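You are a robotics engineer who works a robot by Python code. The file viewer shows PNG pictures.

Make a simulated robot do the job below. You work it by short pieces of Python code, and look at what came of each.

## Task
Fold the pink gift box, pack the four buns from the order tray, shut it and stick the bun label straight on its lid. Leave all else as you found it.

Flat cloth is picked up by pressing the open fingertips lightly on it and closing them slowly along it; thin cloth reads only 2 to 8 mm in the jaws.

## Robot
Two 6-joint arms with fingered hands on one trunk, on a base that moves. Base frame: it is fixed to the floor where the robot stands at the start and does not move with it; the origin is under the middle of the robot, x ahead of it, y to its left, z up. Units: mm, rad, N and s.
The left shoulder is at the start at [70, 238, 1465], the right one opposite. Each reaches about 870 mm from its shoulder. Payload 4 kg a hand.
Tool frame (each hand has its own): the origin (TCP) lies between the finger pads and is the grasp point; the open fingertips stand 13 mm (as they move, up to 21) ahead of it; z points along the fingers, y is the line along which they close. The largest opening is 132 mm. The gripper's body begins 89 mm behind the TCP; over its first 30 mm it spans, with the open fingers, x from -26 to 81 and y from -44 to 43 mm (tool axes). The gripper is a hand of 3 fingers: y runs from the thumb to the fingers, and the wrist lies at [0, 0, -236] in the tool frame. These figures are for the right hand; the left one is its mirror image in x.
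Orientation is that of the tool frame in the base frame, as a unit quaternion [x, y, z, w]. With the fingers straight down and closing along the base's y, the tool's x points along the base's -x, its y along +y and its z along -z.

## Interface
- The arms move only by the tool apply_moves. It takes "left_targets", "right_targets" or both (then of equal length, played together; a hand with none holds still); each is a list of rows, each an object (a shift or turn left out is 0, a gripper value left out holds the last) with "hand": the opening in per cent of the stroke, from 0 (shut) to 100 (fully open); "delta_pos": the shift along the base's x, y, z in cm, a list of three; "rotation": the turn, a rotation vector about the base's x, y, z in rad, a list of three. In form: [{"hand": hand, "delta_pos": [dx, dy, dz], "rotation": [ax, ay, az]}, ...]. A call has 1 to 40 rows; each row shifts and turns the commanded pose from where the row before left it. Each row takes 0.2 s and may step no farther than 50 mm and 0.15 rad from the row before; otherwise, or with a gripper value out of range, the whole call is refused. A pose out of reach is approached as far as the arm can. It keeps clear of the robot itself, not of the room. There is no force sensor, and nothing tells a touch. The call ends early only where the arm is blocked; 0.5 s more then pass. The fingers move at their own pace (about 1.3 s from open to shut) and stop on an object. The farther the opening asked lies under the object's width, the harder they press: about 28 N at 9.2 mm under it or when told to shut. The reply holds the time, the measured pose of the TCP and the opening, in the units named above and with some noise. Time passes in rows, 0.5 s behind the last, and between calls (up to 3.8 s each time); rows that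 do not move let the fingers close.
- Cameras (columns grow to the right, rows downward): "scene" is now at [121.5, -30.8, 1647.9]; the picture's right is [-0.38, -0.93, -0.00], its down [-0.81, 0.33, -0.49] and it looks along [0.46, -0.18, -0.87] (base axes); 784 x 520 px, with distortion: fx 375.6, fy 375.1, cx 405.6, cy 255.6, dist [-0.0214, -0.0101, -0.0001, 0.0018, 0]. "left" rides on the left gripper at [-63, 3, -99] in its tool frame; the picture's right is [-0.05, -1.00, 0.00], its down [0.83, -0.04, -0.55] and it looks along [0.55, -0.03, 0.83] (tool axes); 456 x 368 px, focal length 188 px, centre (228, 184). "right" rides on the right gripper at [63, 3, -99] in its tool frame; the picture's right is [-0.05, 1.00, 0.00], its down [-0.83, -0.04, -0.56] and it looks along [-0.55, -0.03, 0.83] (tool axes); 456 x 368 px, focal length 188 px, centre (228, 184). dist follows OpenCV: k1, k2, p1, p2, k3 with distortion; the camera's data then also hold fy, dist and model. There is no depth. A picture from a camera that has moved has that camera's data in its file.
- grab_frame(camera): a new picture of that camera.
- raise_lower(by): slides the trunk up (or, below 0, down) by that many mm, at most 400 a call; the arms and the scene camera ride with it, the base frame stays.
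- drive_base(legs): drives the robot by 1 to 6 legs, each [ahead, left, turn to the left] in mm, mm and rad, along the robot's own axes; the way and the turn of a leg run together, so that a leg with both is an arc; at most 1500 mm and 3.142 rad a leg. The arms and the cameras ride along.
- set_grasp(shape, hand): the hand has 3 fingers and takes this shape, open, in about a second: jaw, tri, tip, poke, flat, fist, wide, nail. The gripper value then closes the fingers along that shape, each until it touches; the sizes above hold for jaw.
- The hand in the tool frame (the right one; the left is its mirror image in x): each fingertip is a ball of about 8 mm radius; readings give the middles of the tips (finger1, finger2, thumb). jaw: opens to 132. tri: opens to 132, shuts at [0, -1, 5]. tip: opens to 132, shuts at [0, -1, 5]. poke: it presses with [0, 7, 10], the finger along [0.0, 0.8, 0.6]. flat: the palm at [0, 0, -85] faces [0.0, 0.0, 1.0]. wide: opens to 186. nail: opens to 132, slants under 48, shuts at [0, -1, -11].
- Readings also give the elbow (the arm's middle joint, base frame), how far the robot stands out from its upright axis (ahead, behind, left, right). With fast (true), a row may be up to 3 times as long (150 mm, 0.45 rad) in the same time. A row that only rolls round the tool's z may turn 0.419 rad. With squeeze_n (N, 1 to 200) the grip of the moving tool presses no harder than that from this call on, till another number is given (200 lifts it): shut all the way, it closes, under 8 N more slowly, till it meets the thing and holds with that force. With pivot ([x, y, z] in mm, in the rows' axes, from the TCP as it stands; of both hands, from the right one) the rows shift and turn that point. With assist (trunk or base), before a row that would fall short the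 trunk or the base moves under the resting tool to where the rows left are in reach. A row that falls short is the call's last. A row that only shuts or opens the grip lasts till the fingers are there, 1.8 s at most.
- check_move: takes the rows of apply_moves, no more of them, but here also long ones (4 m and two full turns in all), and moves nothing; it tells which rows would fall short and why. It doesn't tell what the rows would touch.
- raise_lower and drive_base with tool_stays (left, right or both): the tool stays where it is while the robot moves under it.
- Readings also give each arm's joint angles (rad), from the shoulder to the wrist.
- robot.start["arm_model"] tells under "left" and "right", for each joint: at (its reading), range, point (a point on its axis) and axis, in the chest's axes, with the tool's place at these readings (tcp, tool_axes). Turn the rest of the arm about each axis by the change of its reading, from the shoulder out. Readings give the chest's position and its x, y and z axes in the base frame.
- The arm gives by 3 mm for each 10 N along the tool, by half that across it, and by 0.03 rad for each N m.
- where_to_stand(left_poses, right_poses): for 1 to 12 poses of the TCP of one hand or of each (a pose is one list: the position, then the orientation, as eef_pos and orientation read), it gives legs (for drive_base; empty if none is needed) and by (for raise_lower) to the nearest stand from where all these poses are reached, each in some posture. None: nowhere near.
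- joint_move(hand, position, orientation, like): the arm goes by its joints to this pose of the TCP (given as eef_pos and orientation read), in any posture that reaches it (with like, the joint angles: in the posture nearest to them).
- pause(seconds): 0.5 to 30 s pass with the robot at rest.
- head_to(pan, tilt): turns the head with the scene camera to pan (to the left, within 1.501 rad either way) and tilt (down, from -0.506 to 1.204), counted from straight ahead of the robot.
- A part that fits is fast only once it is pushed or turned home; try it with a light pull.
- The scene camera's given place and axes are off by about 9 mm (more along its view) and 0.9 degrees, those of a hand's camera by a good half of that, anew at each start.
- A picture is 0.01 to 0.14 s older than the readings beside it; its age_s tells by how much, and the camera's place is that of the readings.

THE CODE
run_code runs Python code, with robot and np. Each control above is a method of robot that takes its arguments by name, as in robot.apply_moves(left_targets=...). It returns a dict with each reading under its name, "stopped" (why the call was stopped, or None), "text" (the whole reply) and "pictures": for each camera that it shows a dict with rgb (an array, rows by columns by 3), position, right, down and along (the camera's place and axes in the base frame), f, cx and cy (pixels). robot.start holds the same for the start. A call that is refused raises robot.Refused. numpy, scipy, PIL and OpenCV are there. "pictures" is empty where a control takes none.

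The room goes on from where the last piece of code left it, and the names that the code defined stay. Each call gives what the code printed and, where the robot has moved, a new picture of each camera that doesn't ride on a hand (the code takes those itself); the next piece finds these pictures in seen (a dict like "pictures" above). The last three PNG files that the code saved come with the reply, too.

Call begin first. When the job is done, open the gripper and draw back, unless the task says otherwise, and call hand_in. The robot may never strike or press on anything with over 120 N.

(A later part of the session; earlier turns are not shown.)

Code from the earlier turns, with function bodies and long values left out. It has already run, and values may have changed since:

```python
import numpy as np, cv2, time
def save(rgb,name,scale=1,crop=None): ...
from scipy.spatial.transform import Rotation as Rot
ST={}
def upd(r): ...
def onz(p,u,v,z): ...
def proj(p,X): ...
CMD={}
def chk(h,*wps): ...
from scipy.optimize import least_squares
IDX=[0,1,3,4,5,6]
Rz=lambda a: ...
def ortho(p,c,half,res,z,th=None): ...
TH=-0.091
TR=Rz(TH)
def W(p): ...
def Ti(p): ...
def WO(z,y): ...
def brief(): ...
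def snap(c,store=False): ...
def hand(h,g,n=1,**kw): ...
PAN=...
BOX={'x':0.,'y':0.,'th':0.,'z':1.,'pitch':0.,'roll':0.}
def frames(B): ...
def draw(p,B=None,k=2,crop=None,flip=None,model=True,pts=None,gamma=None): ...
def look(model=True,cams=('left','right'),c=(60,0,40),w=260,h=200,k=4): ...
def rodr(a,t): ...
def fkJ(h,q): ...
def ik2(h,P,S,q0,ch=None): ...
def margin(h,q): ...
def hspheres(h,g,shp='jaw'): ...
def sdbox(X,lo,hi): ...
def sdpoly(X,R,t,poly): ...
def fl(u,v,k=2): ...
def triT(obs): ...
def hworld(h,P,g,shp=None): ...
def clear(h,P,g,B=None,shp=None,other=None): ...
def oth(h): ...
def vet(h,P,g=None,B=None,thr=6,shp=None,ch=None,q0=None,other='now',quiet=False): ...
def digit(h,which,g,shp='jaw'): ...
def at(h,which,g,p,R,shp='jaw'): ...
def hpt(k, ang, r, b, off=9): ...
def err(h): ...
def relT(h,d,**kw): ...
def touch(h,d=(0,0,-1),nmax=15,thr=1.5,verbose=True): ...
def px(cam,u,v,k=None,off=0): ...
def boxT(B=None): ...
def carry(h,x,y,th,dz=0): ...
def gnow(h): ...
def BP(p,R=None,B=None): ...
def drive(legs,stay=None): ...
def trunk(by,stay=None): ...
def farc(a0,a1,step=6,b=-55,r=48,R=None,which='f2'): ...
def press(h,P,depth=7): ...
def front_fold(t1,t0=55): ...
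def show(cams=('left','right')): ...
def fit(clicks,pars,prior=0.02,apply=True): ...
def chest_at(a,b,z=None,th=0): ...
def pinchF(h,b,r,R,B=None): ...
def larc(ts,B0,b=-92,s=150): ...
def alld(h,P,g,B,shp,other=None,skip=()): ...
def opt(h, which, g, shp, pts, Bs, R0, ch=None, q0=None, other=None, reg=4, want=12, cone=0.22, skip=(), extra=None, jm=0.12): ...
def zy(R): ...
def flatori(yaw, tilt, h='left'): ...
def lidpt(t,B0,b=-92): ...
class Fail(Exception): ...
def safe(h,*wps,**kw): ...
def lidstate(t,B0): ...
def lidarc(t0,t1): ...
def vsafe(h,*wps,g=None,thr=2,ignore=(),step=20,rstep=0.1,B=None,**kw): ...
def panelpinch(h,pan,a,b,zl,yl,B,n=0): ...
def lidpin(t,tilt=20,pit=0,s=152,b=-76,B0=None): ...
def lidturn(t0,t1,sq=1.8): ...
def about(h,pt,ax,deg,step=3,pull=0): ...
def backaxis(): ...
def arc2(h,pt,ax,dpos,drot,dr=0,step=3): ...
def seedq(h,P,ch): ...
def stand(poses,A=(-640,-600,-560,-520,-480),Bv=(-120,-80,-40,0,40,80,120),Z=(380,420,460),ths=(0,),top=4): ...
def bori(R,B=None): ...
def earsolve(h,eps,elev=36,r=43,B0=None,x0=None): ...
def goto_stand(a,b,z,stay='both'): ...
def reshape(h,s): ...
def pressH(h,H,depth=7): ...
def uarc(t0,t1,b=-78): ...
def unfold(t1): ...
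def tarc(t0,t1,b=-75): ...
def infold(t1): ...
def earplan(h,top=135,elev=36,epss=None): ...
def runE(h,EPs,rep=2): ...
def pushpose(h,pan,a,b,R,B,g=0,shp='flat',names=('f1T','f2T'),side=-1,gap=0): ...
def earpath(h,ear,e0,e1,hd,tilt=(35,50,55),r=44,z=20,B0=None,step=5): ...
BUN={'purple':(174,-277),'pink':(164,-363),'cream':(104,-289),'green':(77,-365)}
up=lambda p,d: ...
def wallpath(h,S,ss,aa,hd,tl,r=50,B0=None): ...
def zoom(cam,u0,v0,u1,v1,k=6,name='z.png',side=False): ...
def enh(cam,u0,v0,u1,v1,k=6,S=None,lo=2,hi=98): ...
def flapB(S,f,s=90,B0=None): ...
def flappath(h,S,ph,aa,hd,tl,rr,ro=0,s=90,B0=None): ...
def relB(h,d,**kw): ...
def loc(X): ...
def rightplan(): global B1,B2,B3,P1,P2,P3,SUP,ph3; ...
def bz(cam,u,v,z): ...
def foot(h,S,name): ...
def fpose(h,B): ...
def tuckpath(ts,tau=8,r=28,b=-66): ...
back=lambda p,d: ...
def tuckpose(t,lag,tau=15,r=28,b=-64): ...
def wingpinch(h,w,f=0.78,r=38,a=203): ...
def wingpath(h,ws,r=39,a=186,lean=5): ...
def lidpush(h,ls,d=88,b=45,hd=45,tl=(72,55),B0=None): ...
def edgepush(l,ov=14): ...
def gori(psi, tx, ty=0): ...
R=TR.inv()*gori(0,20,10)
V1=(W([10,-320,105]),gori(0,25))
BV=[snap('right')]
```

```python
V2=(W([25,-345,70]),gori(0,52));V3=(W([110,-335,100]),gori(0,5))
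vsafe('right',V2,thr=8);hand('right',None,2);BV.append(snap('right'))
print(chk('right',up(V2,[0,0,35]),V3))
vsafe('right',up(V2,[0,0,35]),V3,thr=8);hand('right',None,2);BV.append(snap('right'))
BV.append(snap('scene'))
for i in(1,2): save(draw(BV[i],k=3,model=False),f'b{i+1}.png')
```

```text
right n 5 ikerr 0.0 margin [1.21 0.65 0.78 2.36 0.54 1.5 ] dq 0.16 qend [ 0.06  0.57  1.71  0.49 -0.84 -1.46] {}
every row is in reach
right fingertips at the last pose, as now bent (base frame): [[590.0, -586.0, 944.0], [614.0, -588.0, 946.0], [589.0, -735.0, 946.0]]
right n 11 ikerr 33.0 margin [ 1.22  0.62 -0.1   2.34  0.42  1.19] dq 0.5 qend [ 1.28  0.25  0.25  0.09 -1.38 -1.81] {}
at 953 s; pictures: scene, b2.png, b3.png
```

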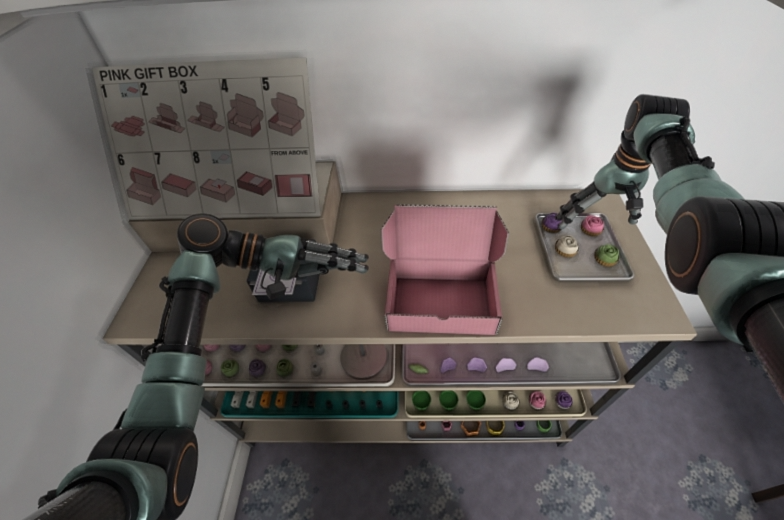

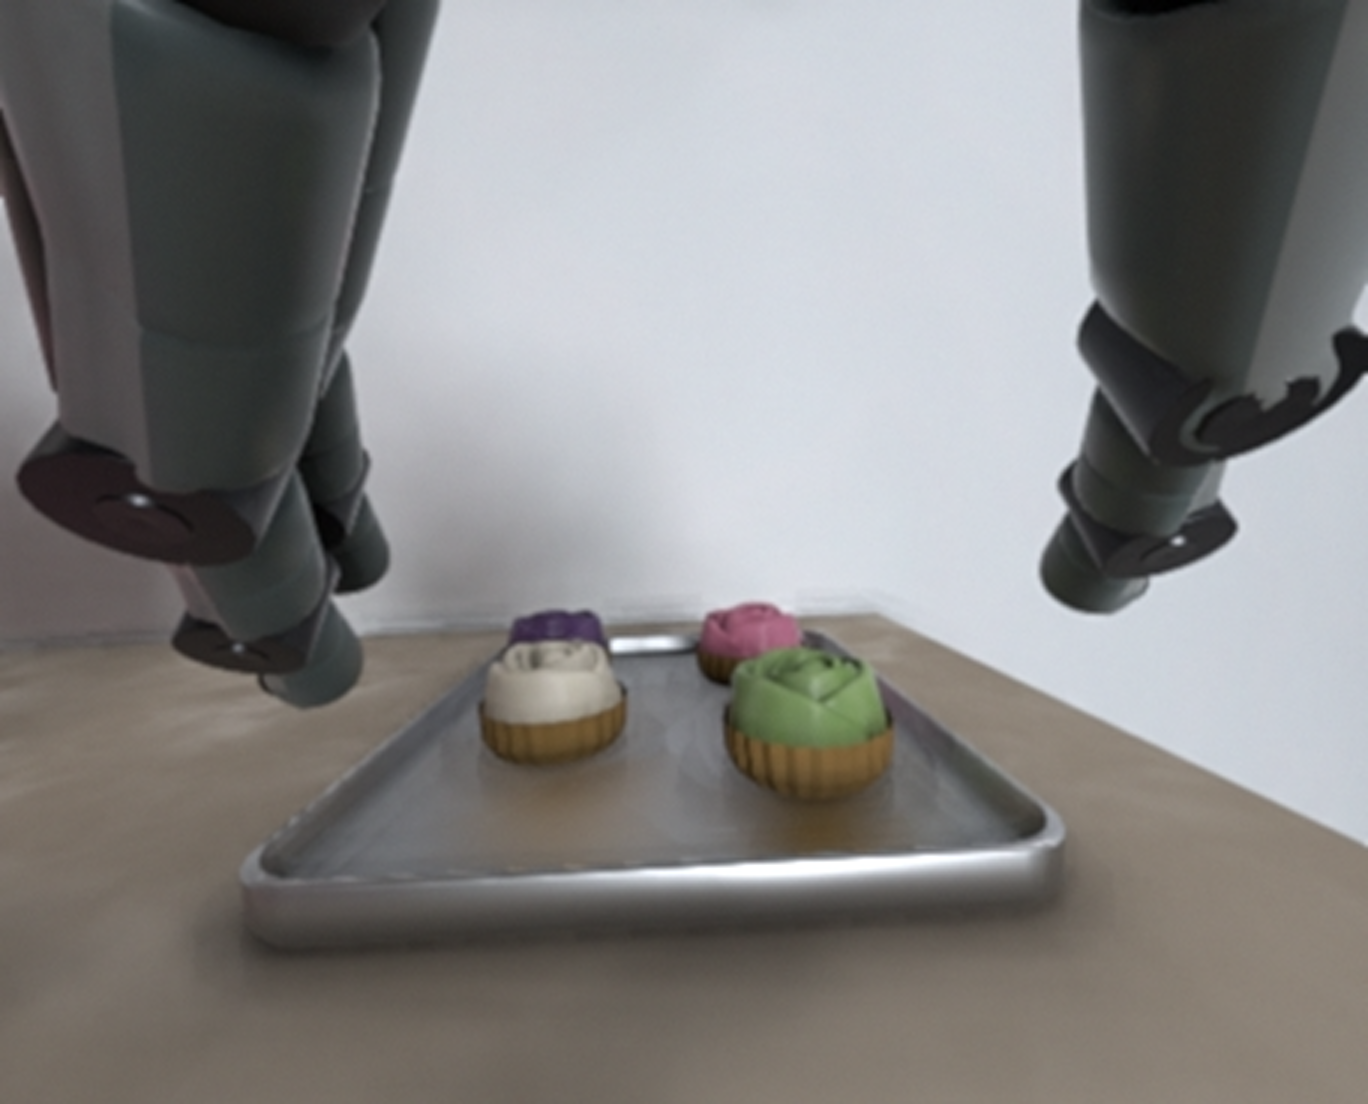

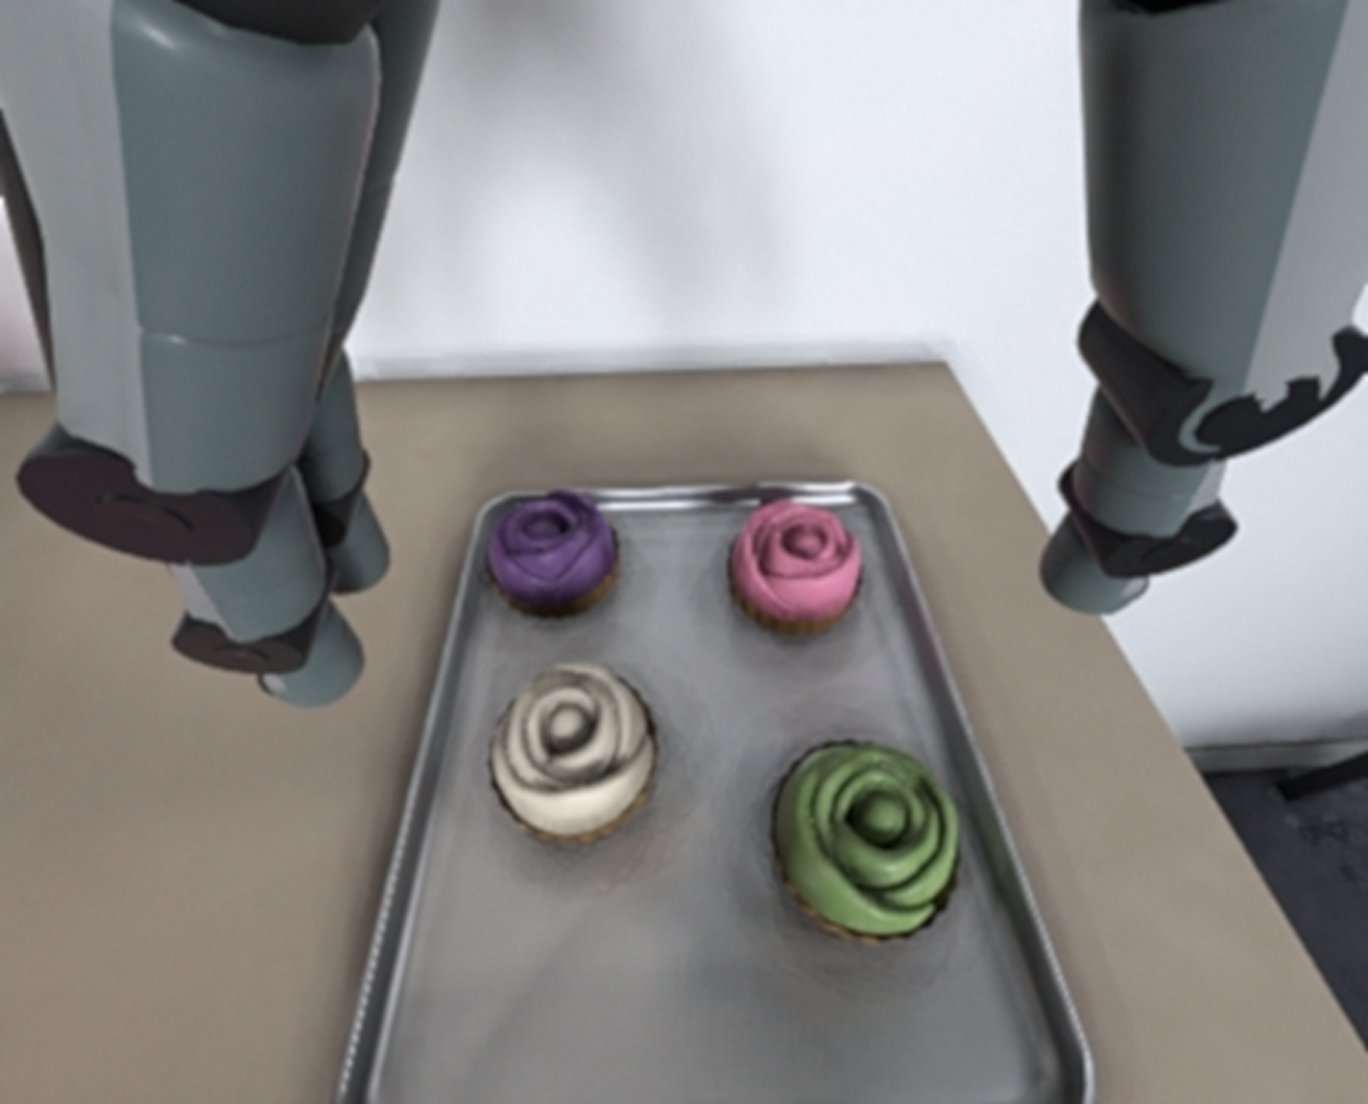

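```python
f3=lambda u,v:(455-((u+.5)/3-.5),367-((v+.5)/3-.5))
RIM={'green':[(0,777,662),(0,910,655),(0,845,697),(1,724,718),(1,893,724),(1,810,747),(2,770,830),(2,962,850),(2,850,741),(2,870,936)],
'cream':[(0,575,627),(0,692,620),(0,635,655),(1,478,705),(1,628,693),(1,545,724),(2,488,765),(2,658,745),(2,572,838)],
'pink':[(0,738,540),(0,834,535),(0,787,563),(1,697,648),(2,728,572),(2,864,570),(2,797,621)],
'purple':[(0,567,540),(0,660,535),(2,487,565),(2,620,555),(2,553,604)]}
t=np.linspace(0,2*np.pi,720)
BF={}
for n,C in RIM.items():
    def f(x):
        X=W(np.c_[x[0]+x[2]*np.cos(t),x[1]+x[2]*np.sin(t),t*0+x[3]]);U=[proj(BV[i],X) for i in range(3)]
        return np.r_[[np.linalg.norm(U[i]-f3(u,v),axis=1).min() for i,u,v in C],(x[3]-17)*0.05]
    s=least_squares(f,[BUN[n][0]-5,BUN[n][1]-6,25,17],diff_step=None,jac=lambda x:np.array([(f(x+d)-f(x-d))/0.4 for d in np.eye(4)*0.2]).T);BF[n]=s.x
    print(n,s.x.round(1),s.fun.round(1))
for n,C in {'green':[(0,848,620),(1,820,660),(2,880,820)],'cream':[(0,630,586),(1,552,655),(2,565,720)],'pink':[(0,790,511),(2,803,541)]}.items():
    print(n,triT([(BV[i],*f3(u,v)) for i,u,v in C]))
for z in(1,2,3): print(z,Ti(onz(BV[1],*f3(812,803),850+z)).round(1),Ti(onz(BV[1],*f3(548,765),850+z)).round(1))
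print('tray rim',[triT([(BV[i],*f3(u,v)) for i,u,v in C]) for C in ([(0,1013,778),(1,1058,828)],[(0,476,800),(1,245,878)])])
```

```text
green [  79.8 -374.9   24.4   18.8] [1.9 0.5 0.1 0.1 0.1 0.3 0.1 1.5 1.1 0.9 0.1]
cream [ 105.9 -296.3   24.4   18.9] [0.5 1.1 0.6 0.4 0.1 0.3 0.7 0.7 0.3 0.1]
pink [ 171.9 -373.3   25.4   15.1] [ 0.4  0.6  0.2  0.1  0.4  0.4  0.1 -0.1]
purple [ 190.4 -281.4   26.5    6. ] [ 0.   0.2  0.1  0.2  0.1 -0.6]
green (array([  78.1, -376. ,   34.6]), [2.1, 3.1, 0.9])
cream (array([ 108.2, -295.5,   32.6]), [0.9, 0.1, 0.9])
pink (array([ 167.6, -372.6,   32.9]), [0.5, 0.5])
1 [  61.9 -371.7    1. ] [  93.1 -295.5    1. ]
2 [  60.  -371.2    2. ] [  90.9 -295.9    2. ]
3 [  58.2 -370.8    3. ] [  88.6 -296.4    3. ]
tray rim [(array([  26.3, -412.3,   12.5]), [0.8, 0.8]), (array([  30.8, -248.1,    9.2]), [0.9, 0.9])]
at 953 s; pictures: none, as the robot has not moved
```

```python
for n,C in RIM.items():
    def f(x):
        X=W(np.c_[x[0]+24.4*np.cos(t),x[1]+24.4*np.sin(t),t*0+18.7]);U=[proj(BV[i],X) for i in range(3)]
        return np.array([np.linalg.norm(U[i]-f3(u,v),axis=1).min() for i,u,v in C])
    s=least_squares(f,[BUN[n][0]+1,BUN[n][1]-8],jac=lambda x:np.array([(f(x+d)-f(x-d))/0.4 for d in np.eye(2)*0.2]).T);BF[n]=s.x
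    print(n,s.x.round(1),s.fun.round(1))
def sdbun(X,c,z0=2):
    q=np.c_[np.hypot(X[:,0]-c[0],X[:,1]-c[1])-(24.5-12),X[:,2]-z0-(35-12)]
    return np.linalg.norm(np.maximum(q,0),axis=1)+np.minimum(q.max(1),0)-12
def sdwalls(X):
    dz=np.maximum(X[:,2]-61,0)
    dh=np.minimum(62.5-abs(X[:,0]),95-abs(X[:,1]))
    return np.hypot(np.maximum(dh,0),dz)+np.where(dz>0,0,np.minimum(dh,0))
S41,N41=hspheres('right',41,'jaw');GZ=15.5
R0m=(TR.inv()*gori(0,0,0)).as_matrix()
def gmat(psi,tx,ty): return Rot.from_euler('ZXY',[psi,ty,-tx],degrees=True).as_matrix()@R0m
gc=np.array([0,-1.2,4.5])
B0=dict(BOX,x=0,y=0,th=0,z=0,pitch=0,roll=0);F0=frames(B0)
def handX(x,dz=0): return (S41[:,:3]-gc)@gmat(*x[2:5]).T+[x[0],x[1],GZ+dz]
def clr(Xs,full=False):
    out=[]
    for i,x in enumerate(Xs):
        X=handX(x);r=S41[:,3];d=[sdwalls(X)-r]
        for j in range(i): d.append(sdbun(X,Xs[j],1)-r)
        for k in('lid','tuck','wL','wR'): d.append(sdpoly(X,*F0[k],PAN[k][3])-r-3)
        out.append(np.array(d))
    return out
import time
def solve(x0,want=8):
    tgt=x0.reshape(4,5).copy()
    def f(x):
        Xs=x.reshape(4,5);r=[np.maximum(0,want-d).max(1) for d in clr(Xs)]
        r.append([max(0,53-np.hypot(*(Xs[i,:2]-Xs[j,:2])))*2 for i in range(4) for j in range(i)])
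        r+=[np.maximum(0,-25-Xs[:,0])*2,np.maximum(0,Xs[:,0]-34)*2,Xs[:,4]*0.25,(Xs[:,3]-8)*0.08,(Xs[:,:2]-tgt[:,:2]).ravel()*0.06,(Xs[:,2]-tgt[:,2])*0.01]
        return np.concatenate(r)
    s=least_squares(f,x0,x_scale=[5,5,10,5,5]*4,diff_step=None,max_nfev=25,jac=lambda x:np.array([(f(x+d)-f(x))/0.3 for d in np.eye(20)*0.3]).T)
    return s.cost,s.x.reshape(4,5)
t0=time.time();res=[]
for name,x0 in {'L first':[[28,38,0,10,0],[-24,38,0,10,0],[28,-38,-20,10,0],[-24,-38,20,10,0]],
 'R first':[[28,-38,0,10,0],[-24,-38,0,10,0],[28,38,20,10,0],[-24,38,-20,10,0]],
 'R first b':[[28,-38,0,10,0],[-24,-38,0,10,0],[28,38,-20,10,0],[-24,38,20,10,0]],
 'L first b':[[28,38,0,10,0],[-24,38,0,10,0],[28,-38,20,10,0],[-24,-38,-20,10,0]],
 'diag':[[28,40,-30,10,0],[-24,-40,-30,10,0],[28,-38,30,10,0],[-24,38,30,10,0]],
 'zig':[[30,45,-30,10,0],[-24,-45,-30,10,0],[28,-25,30,10,0],[-24,25,30,10,0]]}.items():
    c,X=solve(np.array(x0,float).ravel());res.append((c,X))
    print(name,round(c,1),X.round().astype(int).tolist(),[round(float(d.min()),1) for d in clr(X)],round(time.time()-t0))
```

```text
green [  79.8 -374.9] [1.9 0.5 0.2 0.1 0.1 0.4 0.1 1.5 1.  1. ]
cream [ 106.  -296.3] [0.5 1.1 0.7 0.5 0.1 0.1 0.7 0.8 0.4]
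pink [ 168.1 -372.1] [0.9 0.6 0.8 0.  0.2 0.8 0.5]
purple [ 179.7 -284.2] [0.8 0.4 0.2 0.6 0.2]
L first 419.9 [[29, 39, 2, 10, 8], [-24, 36, 4, 10, 7], [27, -42, -21, 12, 1], [-25, -44, 19, 9, 0]] [-2.6, -0.6, -5.4, -7.7] 1
R first 28.3 [[28, -41, -11, 9, -11], [-24, -42, -14, 8, -12], [33, 27, 29, 18, -5], [-22, 29, -27, 1, 5]] [6.5, 6.6, 5.3, 4.4] 2
R first b 66.6 [[34, -41, -5, 9, -12], [-25, -44, -9, 9, -13], [26, 27, -18, 13, 10], [-25, 34, 16, 3, 8]] [5.6, 5.7, 5.3, 1.1] 3
L first b 54.0 [[34, 32, 2, 10, 12], [-25, 40, 6, 9, 24], [30, -49, 34, 11, -20], [-24, -42, -35, -5, -6]] [6.7, 5.4, 5.8, 5.5] 4
diag 30.0 [[34, 30, -2, 6, 10], [-26, -50, -32, 5, -12], [23, -30, 44, 21, -4], [-19, 28, 13, 7, 5]] [6.7, 4.6, 6.2, 4.7] 5
zig 29.3 [[34, 23, 4, 7, 2], [-25, -56, -36, 9, -14], [21, -30, 48, 23, -5], [-19, 24, 6, 5, 3]] [6.7, 2.7, 6.9, 6.7] 6
at 953 s; pictures: none, as the robot has not moved
```

```python
GZ=19
def solve(x0,want=7,wty=0.7):
    tgt=x0.reshape(4,5).copy()
    def f(x):
        Xs=x.reshape(4,5);r=[np.maximum(0,want-d).max(1) for d in clr(Xs)]
        r.append([max(0,53-np.hypot(*(Xs[i,:2]-Xs[j,:2])))*2 for i in range(4) for j in range(i)])
        r+=[np.maximum(0,-25-Xs[:,0])*2,np.maximum(0,Xs[:,0]-33)*2,np.maximum(0,abs(Xs[:,4])-6)*wty*2,Xs[:,4]*0.1,(Xs[:,3]-8)*0.12,(Xs[:,:2]-tgt[:,:2]).ravel()*0.06,(Xs[:,2]-tgt[:,2])*0.01]
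        return np.concatenate(r)
    s=least_squares(f,x0,x_scale=[5,5,10,5,5]*4,max_nfev=40,jac=lambda x:np.array([(f(x+d)-f(x-d))/0.6 for d in np.eye(20)*0.3]).T)
    return s.cost,s.x.reshape(4,5)
rng=np.random.default_rng(0);res=[];t0=time.time()
for k in range(14):
    order=[[(28,-38),(-24,-38),(28,34),(-24,34)],[(28,-38),(-24,-38),(-24,34),(28,34)],[(-24,-40),(28,34),(28,-34),(-24,30)],[(28,-40),(-24,34),(28,30),(-24,-34)]][k%4 if k>5 else 0]
    x0=np.array([[a,b,rng.uniform(-35,35),8,0] for a,b in order],float)
    c,X=solve(x0.ravel());res.append((c,X))
    if time.time()-t0>45: break
res.sort(key=lambda r:r[0])
for c,X in res[:6]: print(round(c,1),X.round().astype(int).tolist(),[round(float(d.min()),1) for d in clr(X)])
```

```text
16.4 [[27, -40, -15, 13, -6], [-26, -41, -22, 8, -6], [33, 30, 24, 11, 5], [-20, 31, 19, 4, 6]] [5.2, 5.8, 5.3, 3.6]
17.6 [[32, -37, -1, 7, -7], [-21, -36, 12, 2, -6], [28, 31, 33, 15, -1], [-25, 31, -26, 0, 6]] [5.4, 5.5, 5.3, 3.3]
21.8 [[28, -37, 22, 8, -7], [-25, -39, -22, 7, -4], [29, 31, 29, 11, 2], [-25, 30, -24, 3, 5]] [5.6, 5.4, 4.7, 3.0]
28.2 [[27, -38, 19, 7, -7], [-26, -35, 8, 1, -6], [34, 32, 24, 11, 5], [-19, 33, 23, 2, 7]] [5.3, 5.7, 4.4, 2.5]
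32.4 [[34, -38, 8, 7, -7], [-19, -42, -21, 10, -7], [26, 26, -20, 15, 7], [-26, 28, -17, 7, 7]] [4.3, 5.2, 3.6, 4.4]
32.6 [[33, -37, 10, 7, -7], [-21, -38, -22, 9, -4], [26, 28, -19, 12, 7], [-26, 29, -24, 0, 4]] [4.9, 6.3, 3.4, 3.8]
at 953 s; pictures: none, as the robot has not moved
```

```python
LAY=res[0][1].copy()
print({k:v for k,v in ST.items() if 'stand' in k or 'chest' in k or 'robot' in k})
print([k for k in robot.start.keys()])
TRAY=np.array([[26,-414],[30,-247]])
# tray rim corners from the top view
for u,v in((345,1095),(485,505),(505,490),(860,483),(882,500),(1093,1085)):
    print(Ti(onz(BV[2],*f3(u,v),862)).round(1))
save(ortho(BV[2],W([125,-330,0])[:2],(130,110),0.3,862),'o.png')
```

```text
{'robot x, y, heading': [-66.0, -210.0, -0.084], 'stands out': [731.0, 267.0, 367.0, 478.0], 'chest position': [-63.8, -209.9, 1303.8], 'chest axes': [[0.9964, -0.0852, -0.0034], [0.0852, 0.9964, 0.0002], [0.0034, -0.0005, 1.0]]}
['stopped', 'text', 'clock', 'left_eef_pos', 'left_orientation', 'left_grip_width', 'left_shape', 'left_fingertips', 'left_joint angles', 'left_elbow', 'right_eef_pos', 'right_orientation', 'right_grip_width', 'right_shape', 'right_fingertips', 'right_joint angles', 'right_elbow', 'trunk travel left (down, up)', 'robot x, y, heading', 'stands out', 'chest position', 'chest axes', 'head pan, tilt', 'pictures', 'arm_model']
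[  34.2 -251.1   12. ]
[ 210.5 -252.1   12. ]
[ 218.9 -259.1   12. ]
[ 215.2 -410.    12. ]
[ 204.8 -416.7   12. ]
[  27.5 -414.7   12. ]
at 953 s; pictures: o.png
```

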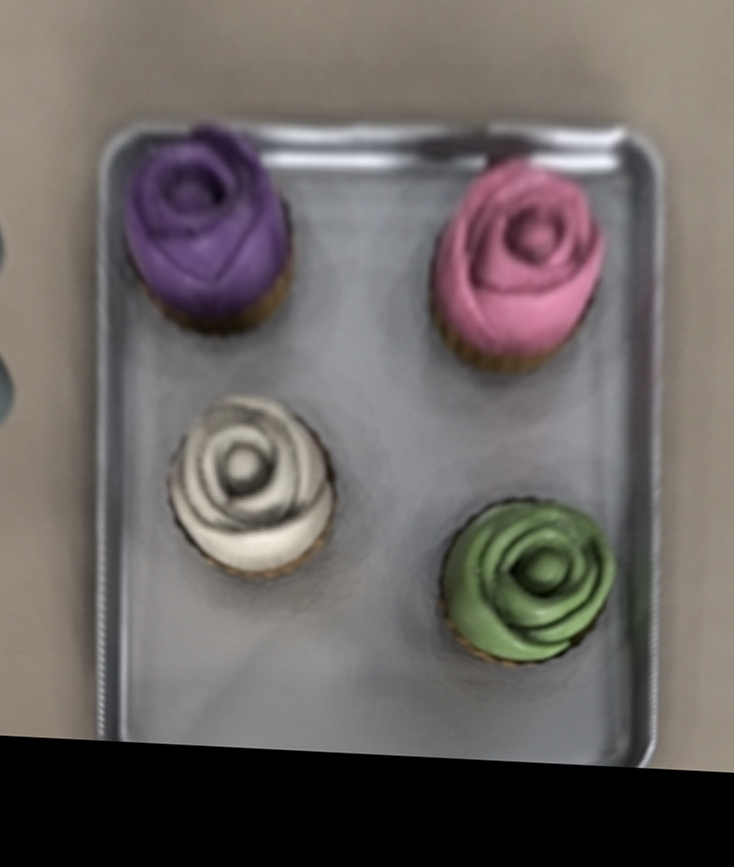

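```python
vsafe('right',(W([0,-320,120]),gori(0,20)),thr=10)
upd(robot.head_to(pan=0,tilt=1.2));p=snap('scene')
c=Ti(ST['chest position']);tt=np.linspace(0,2*np.pi,40)
pts=np.r_[np.c_[c[0]+300*np.cos(tt),c[1]+300*np.sin(tt),tt*0-650],np.c_[c[0]+400*np.cos(tt),c[1]+400*np.sin(tt),tt*0-650]]
pts=pts[(W(pts)-p['position'])@p['along']>100]
save(draw(p,k=2,model=False,pts=pts,flip=False,gamma=0.6),'down.png')
upd(robot.head_to(pan=0,tilt=0.85));print(ST['trunk travel left (down, up)'])
```

```text
right n 6 ikerr 0.2 margin [1.6  0.61 0.41 2.41 0.25 1.24] dq 0.26 qend [ 0.45  0.45  1.65  0.45 -1.74 -1.53] {}
[-750.0, 190.0]
at 958 s; pictures: scene, down.png
```

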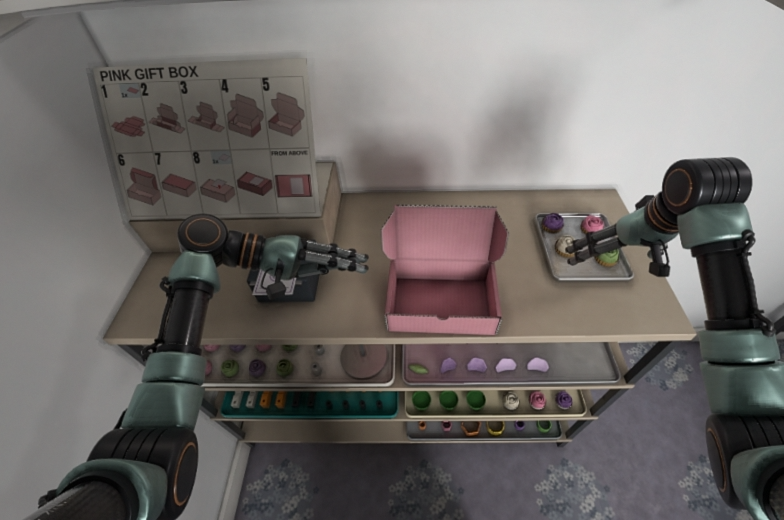

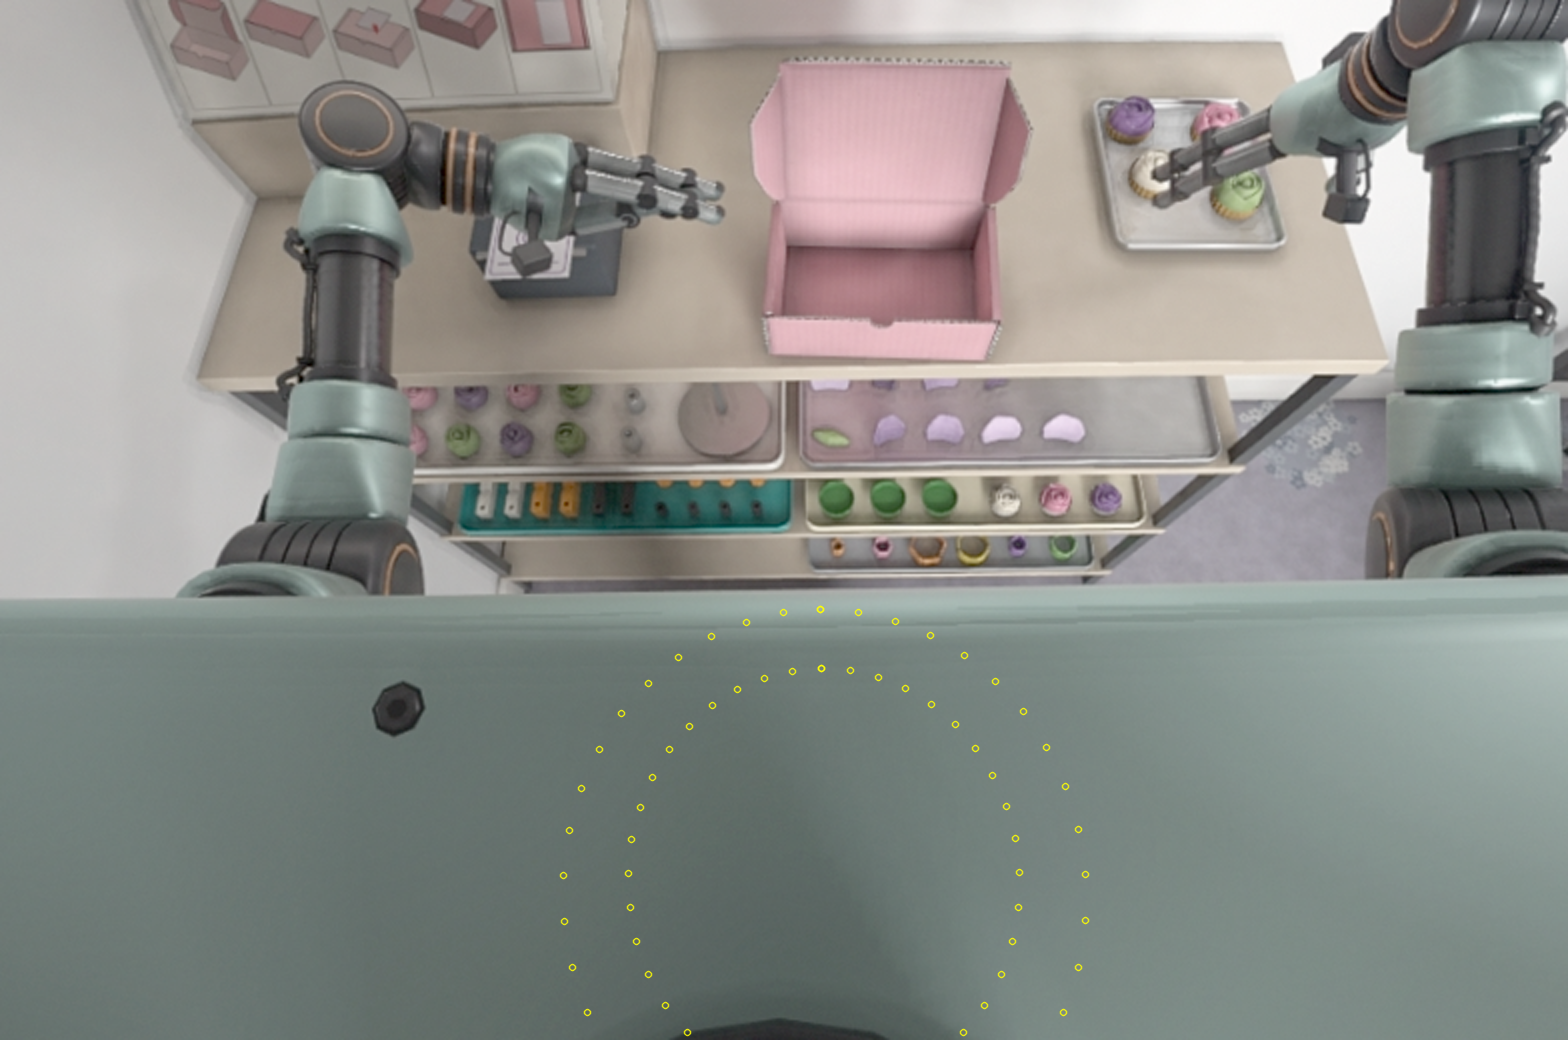

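```python
print(robot.start['stands out'])
def sdrim(X):
    q=np.c_[abs(X[:,0]-122)-95+10,abs(X[:,1]+334)-81+10]
    d2=np.linalg.norm(np.maximum(q,0),axis=1)+np.minimum(q.max(1),0)-10
    return np.hypot(np.maximum(0,np.maximum(d2,-4-d2)),np.maximum(0,X[:,2]-10))-2.5
def gpose(p,psi,tx,ty):
    R=gori(psi,tx,ty);return (W(p)-R.apply(gc),R)
def pickclr(n,psi,tx,ty,others,g=46):
    X,r,N=hworld('right',gpose([*BF[n],GZ+1.5],psi,tx,ty),g,'jaw')
    return round(float((sdrim(X)-r).min()),1),round(float(min([(sdbun(X,BF[o])-r).min() for o in others]+[99])),1)
for n,oth_,i in(('green',['cream','pink','purple'],0),('cream',['pink','purple'],1),('pink',['purple'],2),('purple',[],3)):
    print(n,LAY[i].round(),[(psi,pickclr(n,psi,*LAY[i][3:],oth_)) for psi in range(-90,61,15)])
```

```text
[708.0, 235.0, 305.0, 847.0]
green [ 27. -40. -15.  13.  -6.] [(-90, (8.5, 2.1)), (-75, (9.3, 0.8)), (-60, (11.9, 6.4)), (-45, (7.5, -4.4)), (-30, (5.1, -7.2)), (-15, (4.6, -4.2)), (0, (4.6, -2.1)), (15, (4.6, 8.1)), (30, (5.0, 19.5)), (45, (0.3, 29.9)), (60, (-2.4, 27.6))]
cream [-26. -41. -22.   8.  -6.] [(-90, (17.1, -13.8)), (-75, (6.9, -11.3)), (-60, (-0.3, -8.8)), (-45, (-5.5, 1.7)), (-30, (-6.7, 13.6)), (-15, (-6.7, 24.3)), (0, (-6.7, 35.1)), (15, (-4.7, 33.0)), (30, (-3.3, 28.2)), (45, (-2.8, 27.3)), (60, (1.1, 19.2))]
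pink [33. 30. 24. 11.  5.] [(-90, (1.4, 48.8)), (-75, (3.8, 36.9)), (-60, (5.7, 24.3)), (-45, (4.4, 12.4)), (-30, (-0.1, 5.2)), (-15, (-2.0, 5.6)), (0, (-2.3, 8.6)), (15, (-2.0, 10.9)), (30, (-0.2, 18.2)), (45, (4.3, 27.8)), (60, (4.4, 37.8))]
purple [-20.  31.  19.   4.   6.] [(-90, (3.2, 99.0)), (-75, (3.0, 99.0)), (-60, (3.0, 99.0)), (-45, (4.0, 99.0)), (-30, (4.8, 99.0)), (-15, (5.3, 99.0)), (0, (5.5, 99.0)), (15, (3.6, 99.0)), (30, (3.0, 99.0)), (45, (-0.8, 99.0)), (60, (-3.6, 99.0))]
at 958 s; pictures: none, as the robot has not moved
```

```python
ORD=['green','pink','cream','purple']
for i,n in enumerate(ORD):
    print(n,LAY[i].round(),[(psi,pickclr(n,psi,*LAY[i][3:],ORD[i+1:])) for psi in range(-20,51,10)])
PSI={'green':22,'pink':25,'cream':5,'purple':0}
def pickP(i,dz=0,d=(0,0)): n=ORD[i];return gpose([BF[n][0]+d[0],BF[n][1]+d[1],GZ+1.5+dz],PSI[n],*LAY[i][3:])
def placeP(i,dz=0,d=(0,0)): x=LAY[i];return gpose(BP([x[0]+d[0],x[1]+d[1],GZ+1.0+dz]),x[2]+BOX['th'],*x[3:])
poses=[('right',pickP(i,dz)) for i in range(4) for dz in(0,)]+[('right',pickP(3,60))]+[('right',placeP(i,dz)) for i in range(4) for dz in(0,75)]
t0=time.time()
print(stand(poses,A=(-600,-560,-520),Bv=(0,50,100),Z=(460,520),ths=(0,12,24),top=8),time.time()-t0)
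```

```text
green [ 27. -40. -15.  13.  -6.] [(-20, (4.6, -2.6)), (-10, (4.6, -4.6)), (0, (4.6, -2.1)), (10, (4.6, 4.2)), (20, (4.6, 11.9)), (30, (5.0, 19.5)), (40, (1.9, 26.4)), (50, (-0.9, 33.0))]
pink [-26. -41. -22.   8.  -6.] [(-20, (5.2, -1.5)), (-10, (4.9, 1.7)), (0, (4.8, 0.0)), (10, (4.9, 1.3)), (20, (5.2, 6.6)), (30, (6.1, 7.7)), (40, (7.9, 10.4)), (50, (10.8, 8.8))]
cream [33. 30. 24. 11.  5.] [(-20, (0.3, 20.8)), (-10, (0.3, 27.9)), (0, (0.3, 35.1)), (10, (0.5, 42.2)), (20, (1.7, 44.7)), (30, (4.6, 38.3)), (40, (5.1, 31.8)), (50, (5.7, 25.3))]
purple [-20.  31.  19.   4.   6.] [(-20, (5.0, 99.0)), (-10, (5.9, 99.0)), (0, (5.5, 99.0)), (10, (4.2, 99.0)), (20, (3.2, 99.0)), (30, (3.0, 99.0)), (40, (1.0, 99.0)), (50, (-2.2, 99.0))]
[(-0.21, -520, 50, 460, 0), (-0.38, -600, 50, 520, 0), (-0.73, -520, 0, 520, 0), (-0.76, -520, 0, 460, 0), (-0.86, -520, 100, 460, 0), (-0.94, -520, 0, 460, 12), (-0.97, -600, 100, 520, 0), (-1.04, -520, 50, 520, 0)] 0.7973606586456299
at 958 s; pictures: none, as the robot has not moved
```

```python
PSI={'green':25,'pink':38,'cream':32,'purple':-5}
def ev(poses,st,h='right'):
    ch=chest_at(*st);q=seedq(h,poses[0],ch);best=(9,None)
    for P in poses:
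        q,e,_=ik2(h,*P,q,ch);m=margin(h,q)[IDX];s=m.min()-e/100
        if s<best[0]: best=(round(float(s),2),int(m.argmin()),round(e))
    return best
pk=[pickP(i,dz) for i in range(4) for dz in(0,50)];pl=[placeP(i,dz) for i in range(4) for dz in(0,70)]
out=[]
for a in(-600,-560,-520):
  for b in(0,50,100,150,200):
    for z in(440,500,560):
      for th in(0,12,24,36):
        st=(a,b,z,th);out.append((st,ev(pk,st),ev(pl,st)))
for key in(lambda o:min(o[1][0],o[2][0]),lambda o:o[2][0]):
    out.sort(key=key,reverse=True)
    for o in out[:8]: print(o)
    print()
```

```text
((-520, 0, 440, 0), (-0.49, 2, 39), (-0.73, 1, 0))
((-520, 50, 440, 0), (-0.74, 2, 64), (-0.59, 1, 0))
((-520, 100, 440, 0), (-1.0, 2, 90), (-0.4, 1, 0))
((-520, 0, 500, 0), (-1.05, 2, 95), (-0.63, 1, 0))
((-520, 50, 500, 0), (-1.25, 2, 115), (-0.51, 1, 0))
((-520, 150, 440, 0), (-1.39, 2, 129), (-0.19, 1, 0))
((-560, 0, 440, 0), (-1.54, 2, 144), (-0.55, 1, 0))
((-520, 100, 500, 0), (-1.56, 2, 146), (-0.35, 1, 0))

((-600, 200, 560, 0), (-4.26, 2, 416), (0.1, 1, 0))
((-560, 200, 560, 0), (-3.66, 2, 356), (0.07, 1, 0))
((-600, 200, 500, 0), (-3.81, 2, 371), (0.07, 4, 0))
((-520, 200, 560, 0), (-3.0, 2, 290), (0.05, 1, 0))
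((-560, 200, 500, 0), (-3.15, 2, 305), (0.01, 4, 0))
((-600, 150, 560, 0), (-3.96, 2, 386), (-0.03, 1, 0))
((-520, 200, 500, 0), (-2.42, 2, 232), (-0.04, 4, 0))
((-600, 150, 500, 0), (-3.51, 2, 341), (-0.04, 1, 0))
at 958 s; pictures: none, as the robot has not moved
```

```python
out=[]
for a in(-600,-560,-520):
  for b in(-50,0,50,100,150):
    for z in(400,460,520):
      for th in(0.2,0.4,0.6):
        st=(a,b,z,th);out.append((st,ev(pk,st),ev(pl,st)))
for key in(lambda o:min(o[1][0],o[2][0]),lambda o:o[2][0],lambda o:o[1][0]):
    out.sort(key=key,reverse=True)
    for o in out[:7]: print(o)
    print()
```

```text
((-560, 0, 520, 0.4), (0.04, 2, 0), (-0.01, 1, 0))
((-600, -50, 520, 0.6), (-0.02, 2, 0), (-0.04, 4, 0))
((-520, 100, 520, 0.4), (0.22, 2, 0), (-0.05, 4, 0))
((-560, -50, 520, 0.6), (0.06, 0, 53), (-0.07, 4, 0))
((-520, 0, 520, 0.4), (0.47, 4, 0), (-0.1, 1, 0))
((-520, 150, 460, 0.4), (0.23, 2, 0), (-0.1, 4, 0))
((-560, 100, 460, 0.6), (-0.13, 0, 64), (0.17, 4, 0))

((-600, 150, 520, 0.6), (-2.1, 2, 200), (0.46, 4, 0))
((-560, 150, 520, 0.6), (-2.44, 0, 113), (0.36, 2, 0))
((-520, 100, 520, 0.6), (-0.38, 0, 56), (0.2, 4, 0))
((-560, 100, 520, 0.6), (-0.54, 2, 44), (0.19, 4, 0))
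((-600, 100, 520, 0.6), (-1.44, 2, 134), (0.18, 4, 0))
((-560, 100, 460, 0.6), (-0.13, 0, 64), (0.17, 4, 0))
((-520, 150, 520, 0.6), (-1.51, 3, 29), (0.17, 2, 7))

((-520, 0, 520, 0.4), (0.47, 4, 0), (-0.1, 1, 0))
((-520, -50, 520, 0.4), (0.43, 4, 0), (-0.27, 1, 0))
((-560, 0, 460, 0.4), (0.38, 4, 0), (-0.17, 4, 0))
((-560, -50, 460, 0.4), (0.35, 4, 0), (-0.18, 1, 0))
((-520, 0, 460, 0.4), (0.33, 4, 0), (-0.15, 1, 0))
((-520, 50, 460, 0.2), (0.31, 4, 0), (-0.29, 1, 0))
((-560, 100, 400, 0.4), (0.28, 2, 0), (-0.4, 4, 0))
at 958 s; pictures: none, as the robot has not moved
```

```python
out=[]
for a in(-560,-540,-520):
  for b in(30,55,80,105):
    for z in(500,530,560):
      for th in(0.36,0.42,0.48,0.54):
        st=(a,b,z,th);out.append((st,ev(pk,st),ev(pl,st)))
out.sort(key=lambda o:min(o[1][0],o[2][0]),reverse=True)
for o in out[:10]: print(o)
```

```text
((-520, 80, 560, 0.48), (0.16, 2, 0), (0.08, 4, 0))
((-520, 30, 560, 0.42), (0.29, 2, 0), (0.07, 1, 0))
((-520, 55, 560, 0.42), (0.19, 2, 0), (0.07, 4, 0))
((-540, 30, 560, 0.48), (0.12, 2, 0), (0.06, 4, 0))
((-520, 30, 560, 0.48), (0.29, 0, 0), (0.06, 4, 0))
((-520, 55, 560, 0.48), (0.27, 0, 5), (0.06, 4, 0))
((-520, 105, 530, 0.48), (0.08, 0, 39), (0.03, 4, 0))
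((-520, 55, 560, 0.36), (0.02, 2, 0), (0.07, 1, 0))
((-520, 55, 530, 0.36), (0.29, 2, 0), (0.01, 4, 0))
((-520, 80, 560, 0.42), (0.01, 2, 0), (0.07, 4, 0))
at 958 s; pictures: none, as the robot has not moved
```

```python
LP=(W([-215,170,130]),flatori(-55,62))
vsafe('left',up(CMD['left'],[-60,10,30]),LP,thr=15)
print(ev([CMD['right']],(-525,55,560,0.45)),ev([CMD['right']],(-525,55,560,0)))
goto_stand(-525,55,560,stay='right')
print(Ti(ST['left_elbow']).round(),ST['stands out'])
drive([[0,0,0.45]],'right')
brief();print(Ti(ST['left_elbow']).round(),ST['stands out'])
upd(robot.head_to(pan=-0.62,tilt=0.9))
look(cams=('right',),c=(40,-130,30),w=330,h=230,k=3)
```

```text
left n 10 ikerr 0.0 margin [0.67 0.41 0.13 1.42 0.38 1.71] dq 0.14 qend [-0.48  0.43  2.38  1.08 -0.99 -0.77] {}
(-0.49, 0, 101) (0.52, 4, 0)
chest [-591.   53.  558.]
chest [-527.   54.  557.] [-4.9, -217.9, -0.089]
[-566.  438.  288.] [546.0, 271.0, 450.0, 463.0]
chest [-528.   53.  557.] [-4.6, -213.7, 0.138]
l [-183.1  253.5  235. ] z [ 0.66 -0.59 -0.47] y [ 0.35 -0.32  0.88] w 0.0 err [0. 0. 0.] 0.0 j [-0.47  0.46  2.39  1.09 -0.97 -0.74]
r [  -3.9 -319.4  119.6] z [ 0.34 -0.   -0.94] y [-0.  1. -0.] w 132.0 err [0. 0. 0.] 0.0 j [-0.38  1.18  1.91  0.87 -1.05 -0.95]
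[-649.  415.  288.] [467.0, 254.0, 449.0, 608.0]
at 974 s; pictures: scene, s.png, h.png
```

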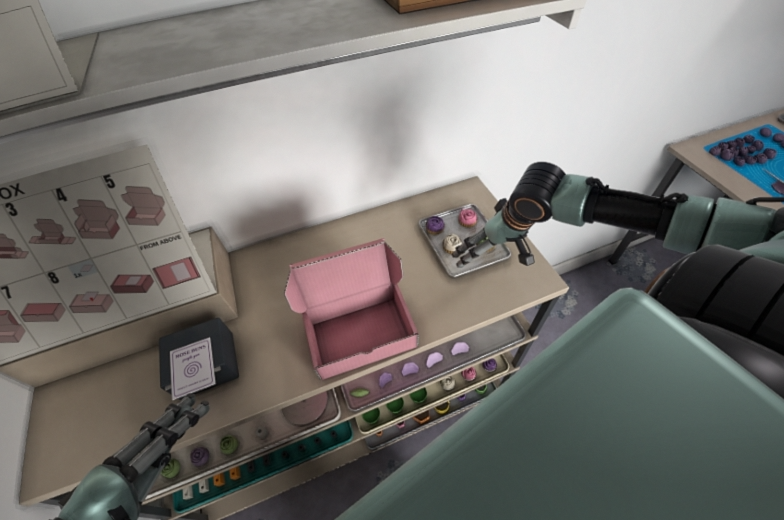

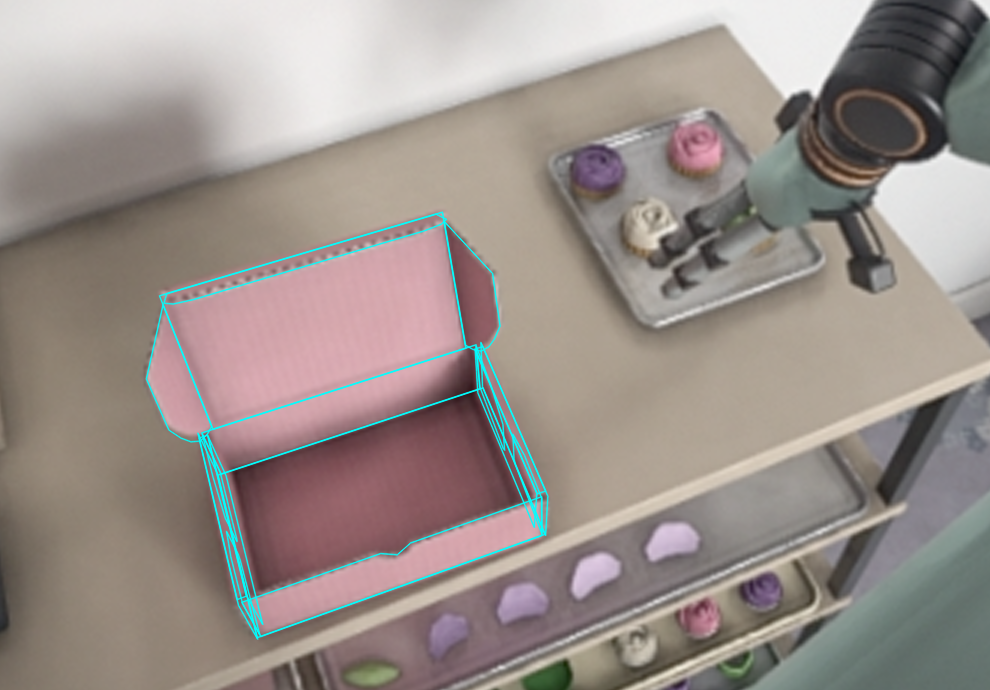

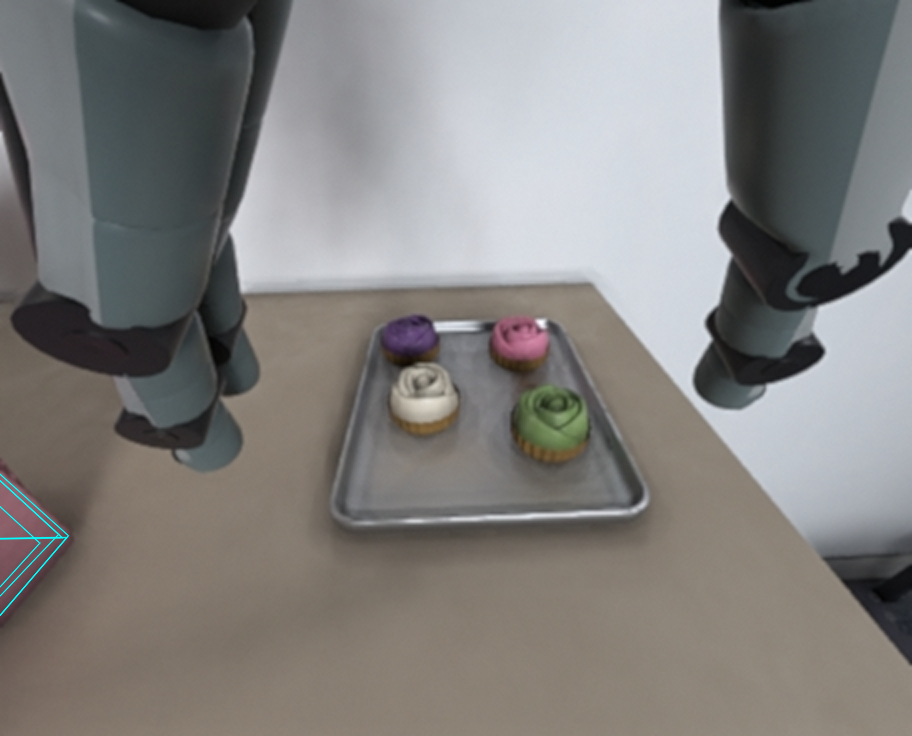

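```python
M0=(W([90,-250,120]),gori(20,12,-4))
vsafe('right',M0,thr=15)
th_now=ST['robot x, y, heading'][2]-TH;print('th',th_now)
print(ev([M0],(-527,54,557,0.45)))
drive([[0,0,float(0.44-th_now)]],'right');print('th',ST['robot x, y, heading'][2]-TH)
upd(robot.head_to(pan=-0.6,tilt=0.9))
for i in range(4):
    print(i,chk('right',pickP(i,70),pickP(i),pickP(i,75),placeP(i,72),placeP(i))[:230])
look(cams=('right',),c=(40,-130,30),w=330,h=230,k=3)
```

```text
right n 6 ikerr 0.0 margin [0.94 0.71 0.67 2.04 0.42 1.27] dq 0.14 qend [ 0.27  0.55  1.52  0.51 -1.59 -1.73] {}
th 0.229
(0.79, 4, 0)
chest [-527.   54.  557.] [-5.9, -216.3, 0.345]
th 0.43599999999999994
0 right hand would fall short: row 1, 3, 4 (row 1: the arm can't take that pose from this posture; short by 34.0 mm and 0.035 rad; another posture of the arm reaches the last pose; with assist the robot looks for a place from which 
1 every row is in reach
right fingertips at the last pose, as now bent (base frame): [[481.0, -288.0, 859.0], [501.0, -300.0, 863.0], [417.0, -422.0, 879.0]]
2 every row is in reach
right fingertips at the last pose, as now bent (base frame): [[488.0, -226.0, 873.0], [511.0, -220.0, 878.0], [542.0, -365.0, 865.0]]
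3 every row is in reach
right fingertips at the last pose, as now bent (base frame): [[443.0, -217.0, 877.0], [466.0, -212.0, 879.0], [483.0, -360.0, 863.0]]
at 982 s; pictures: scene, s.png, h.png
```

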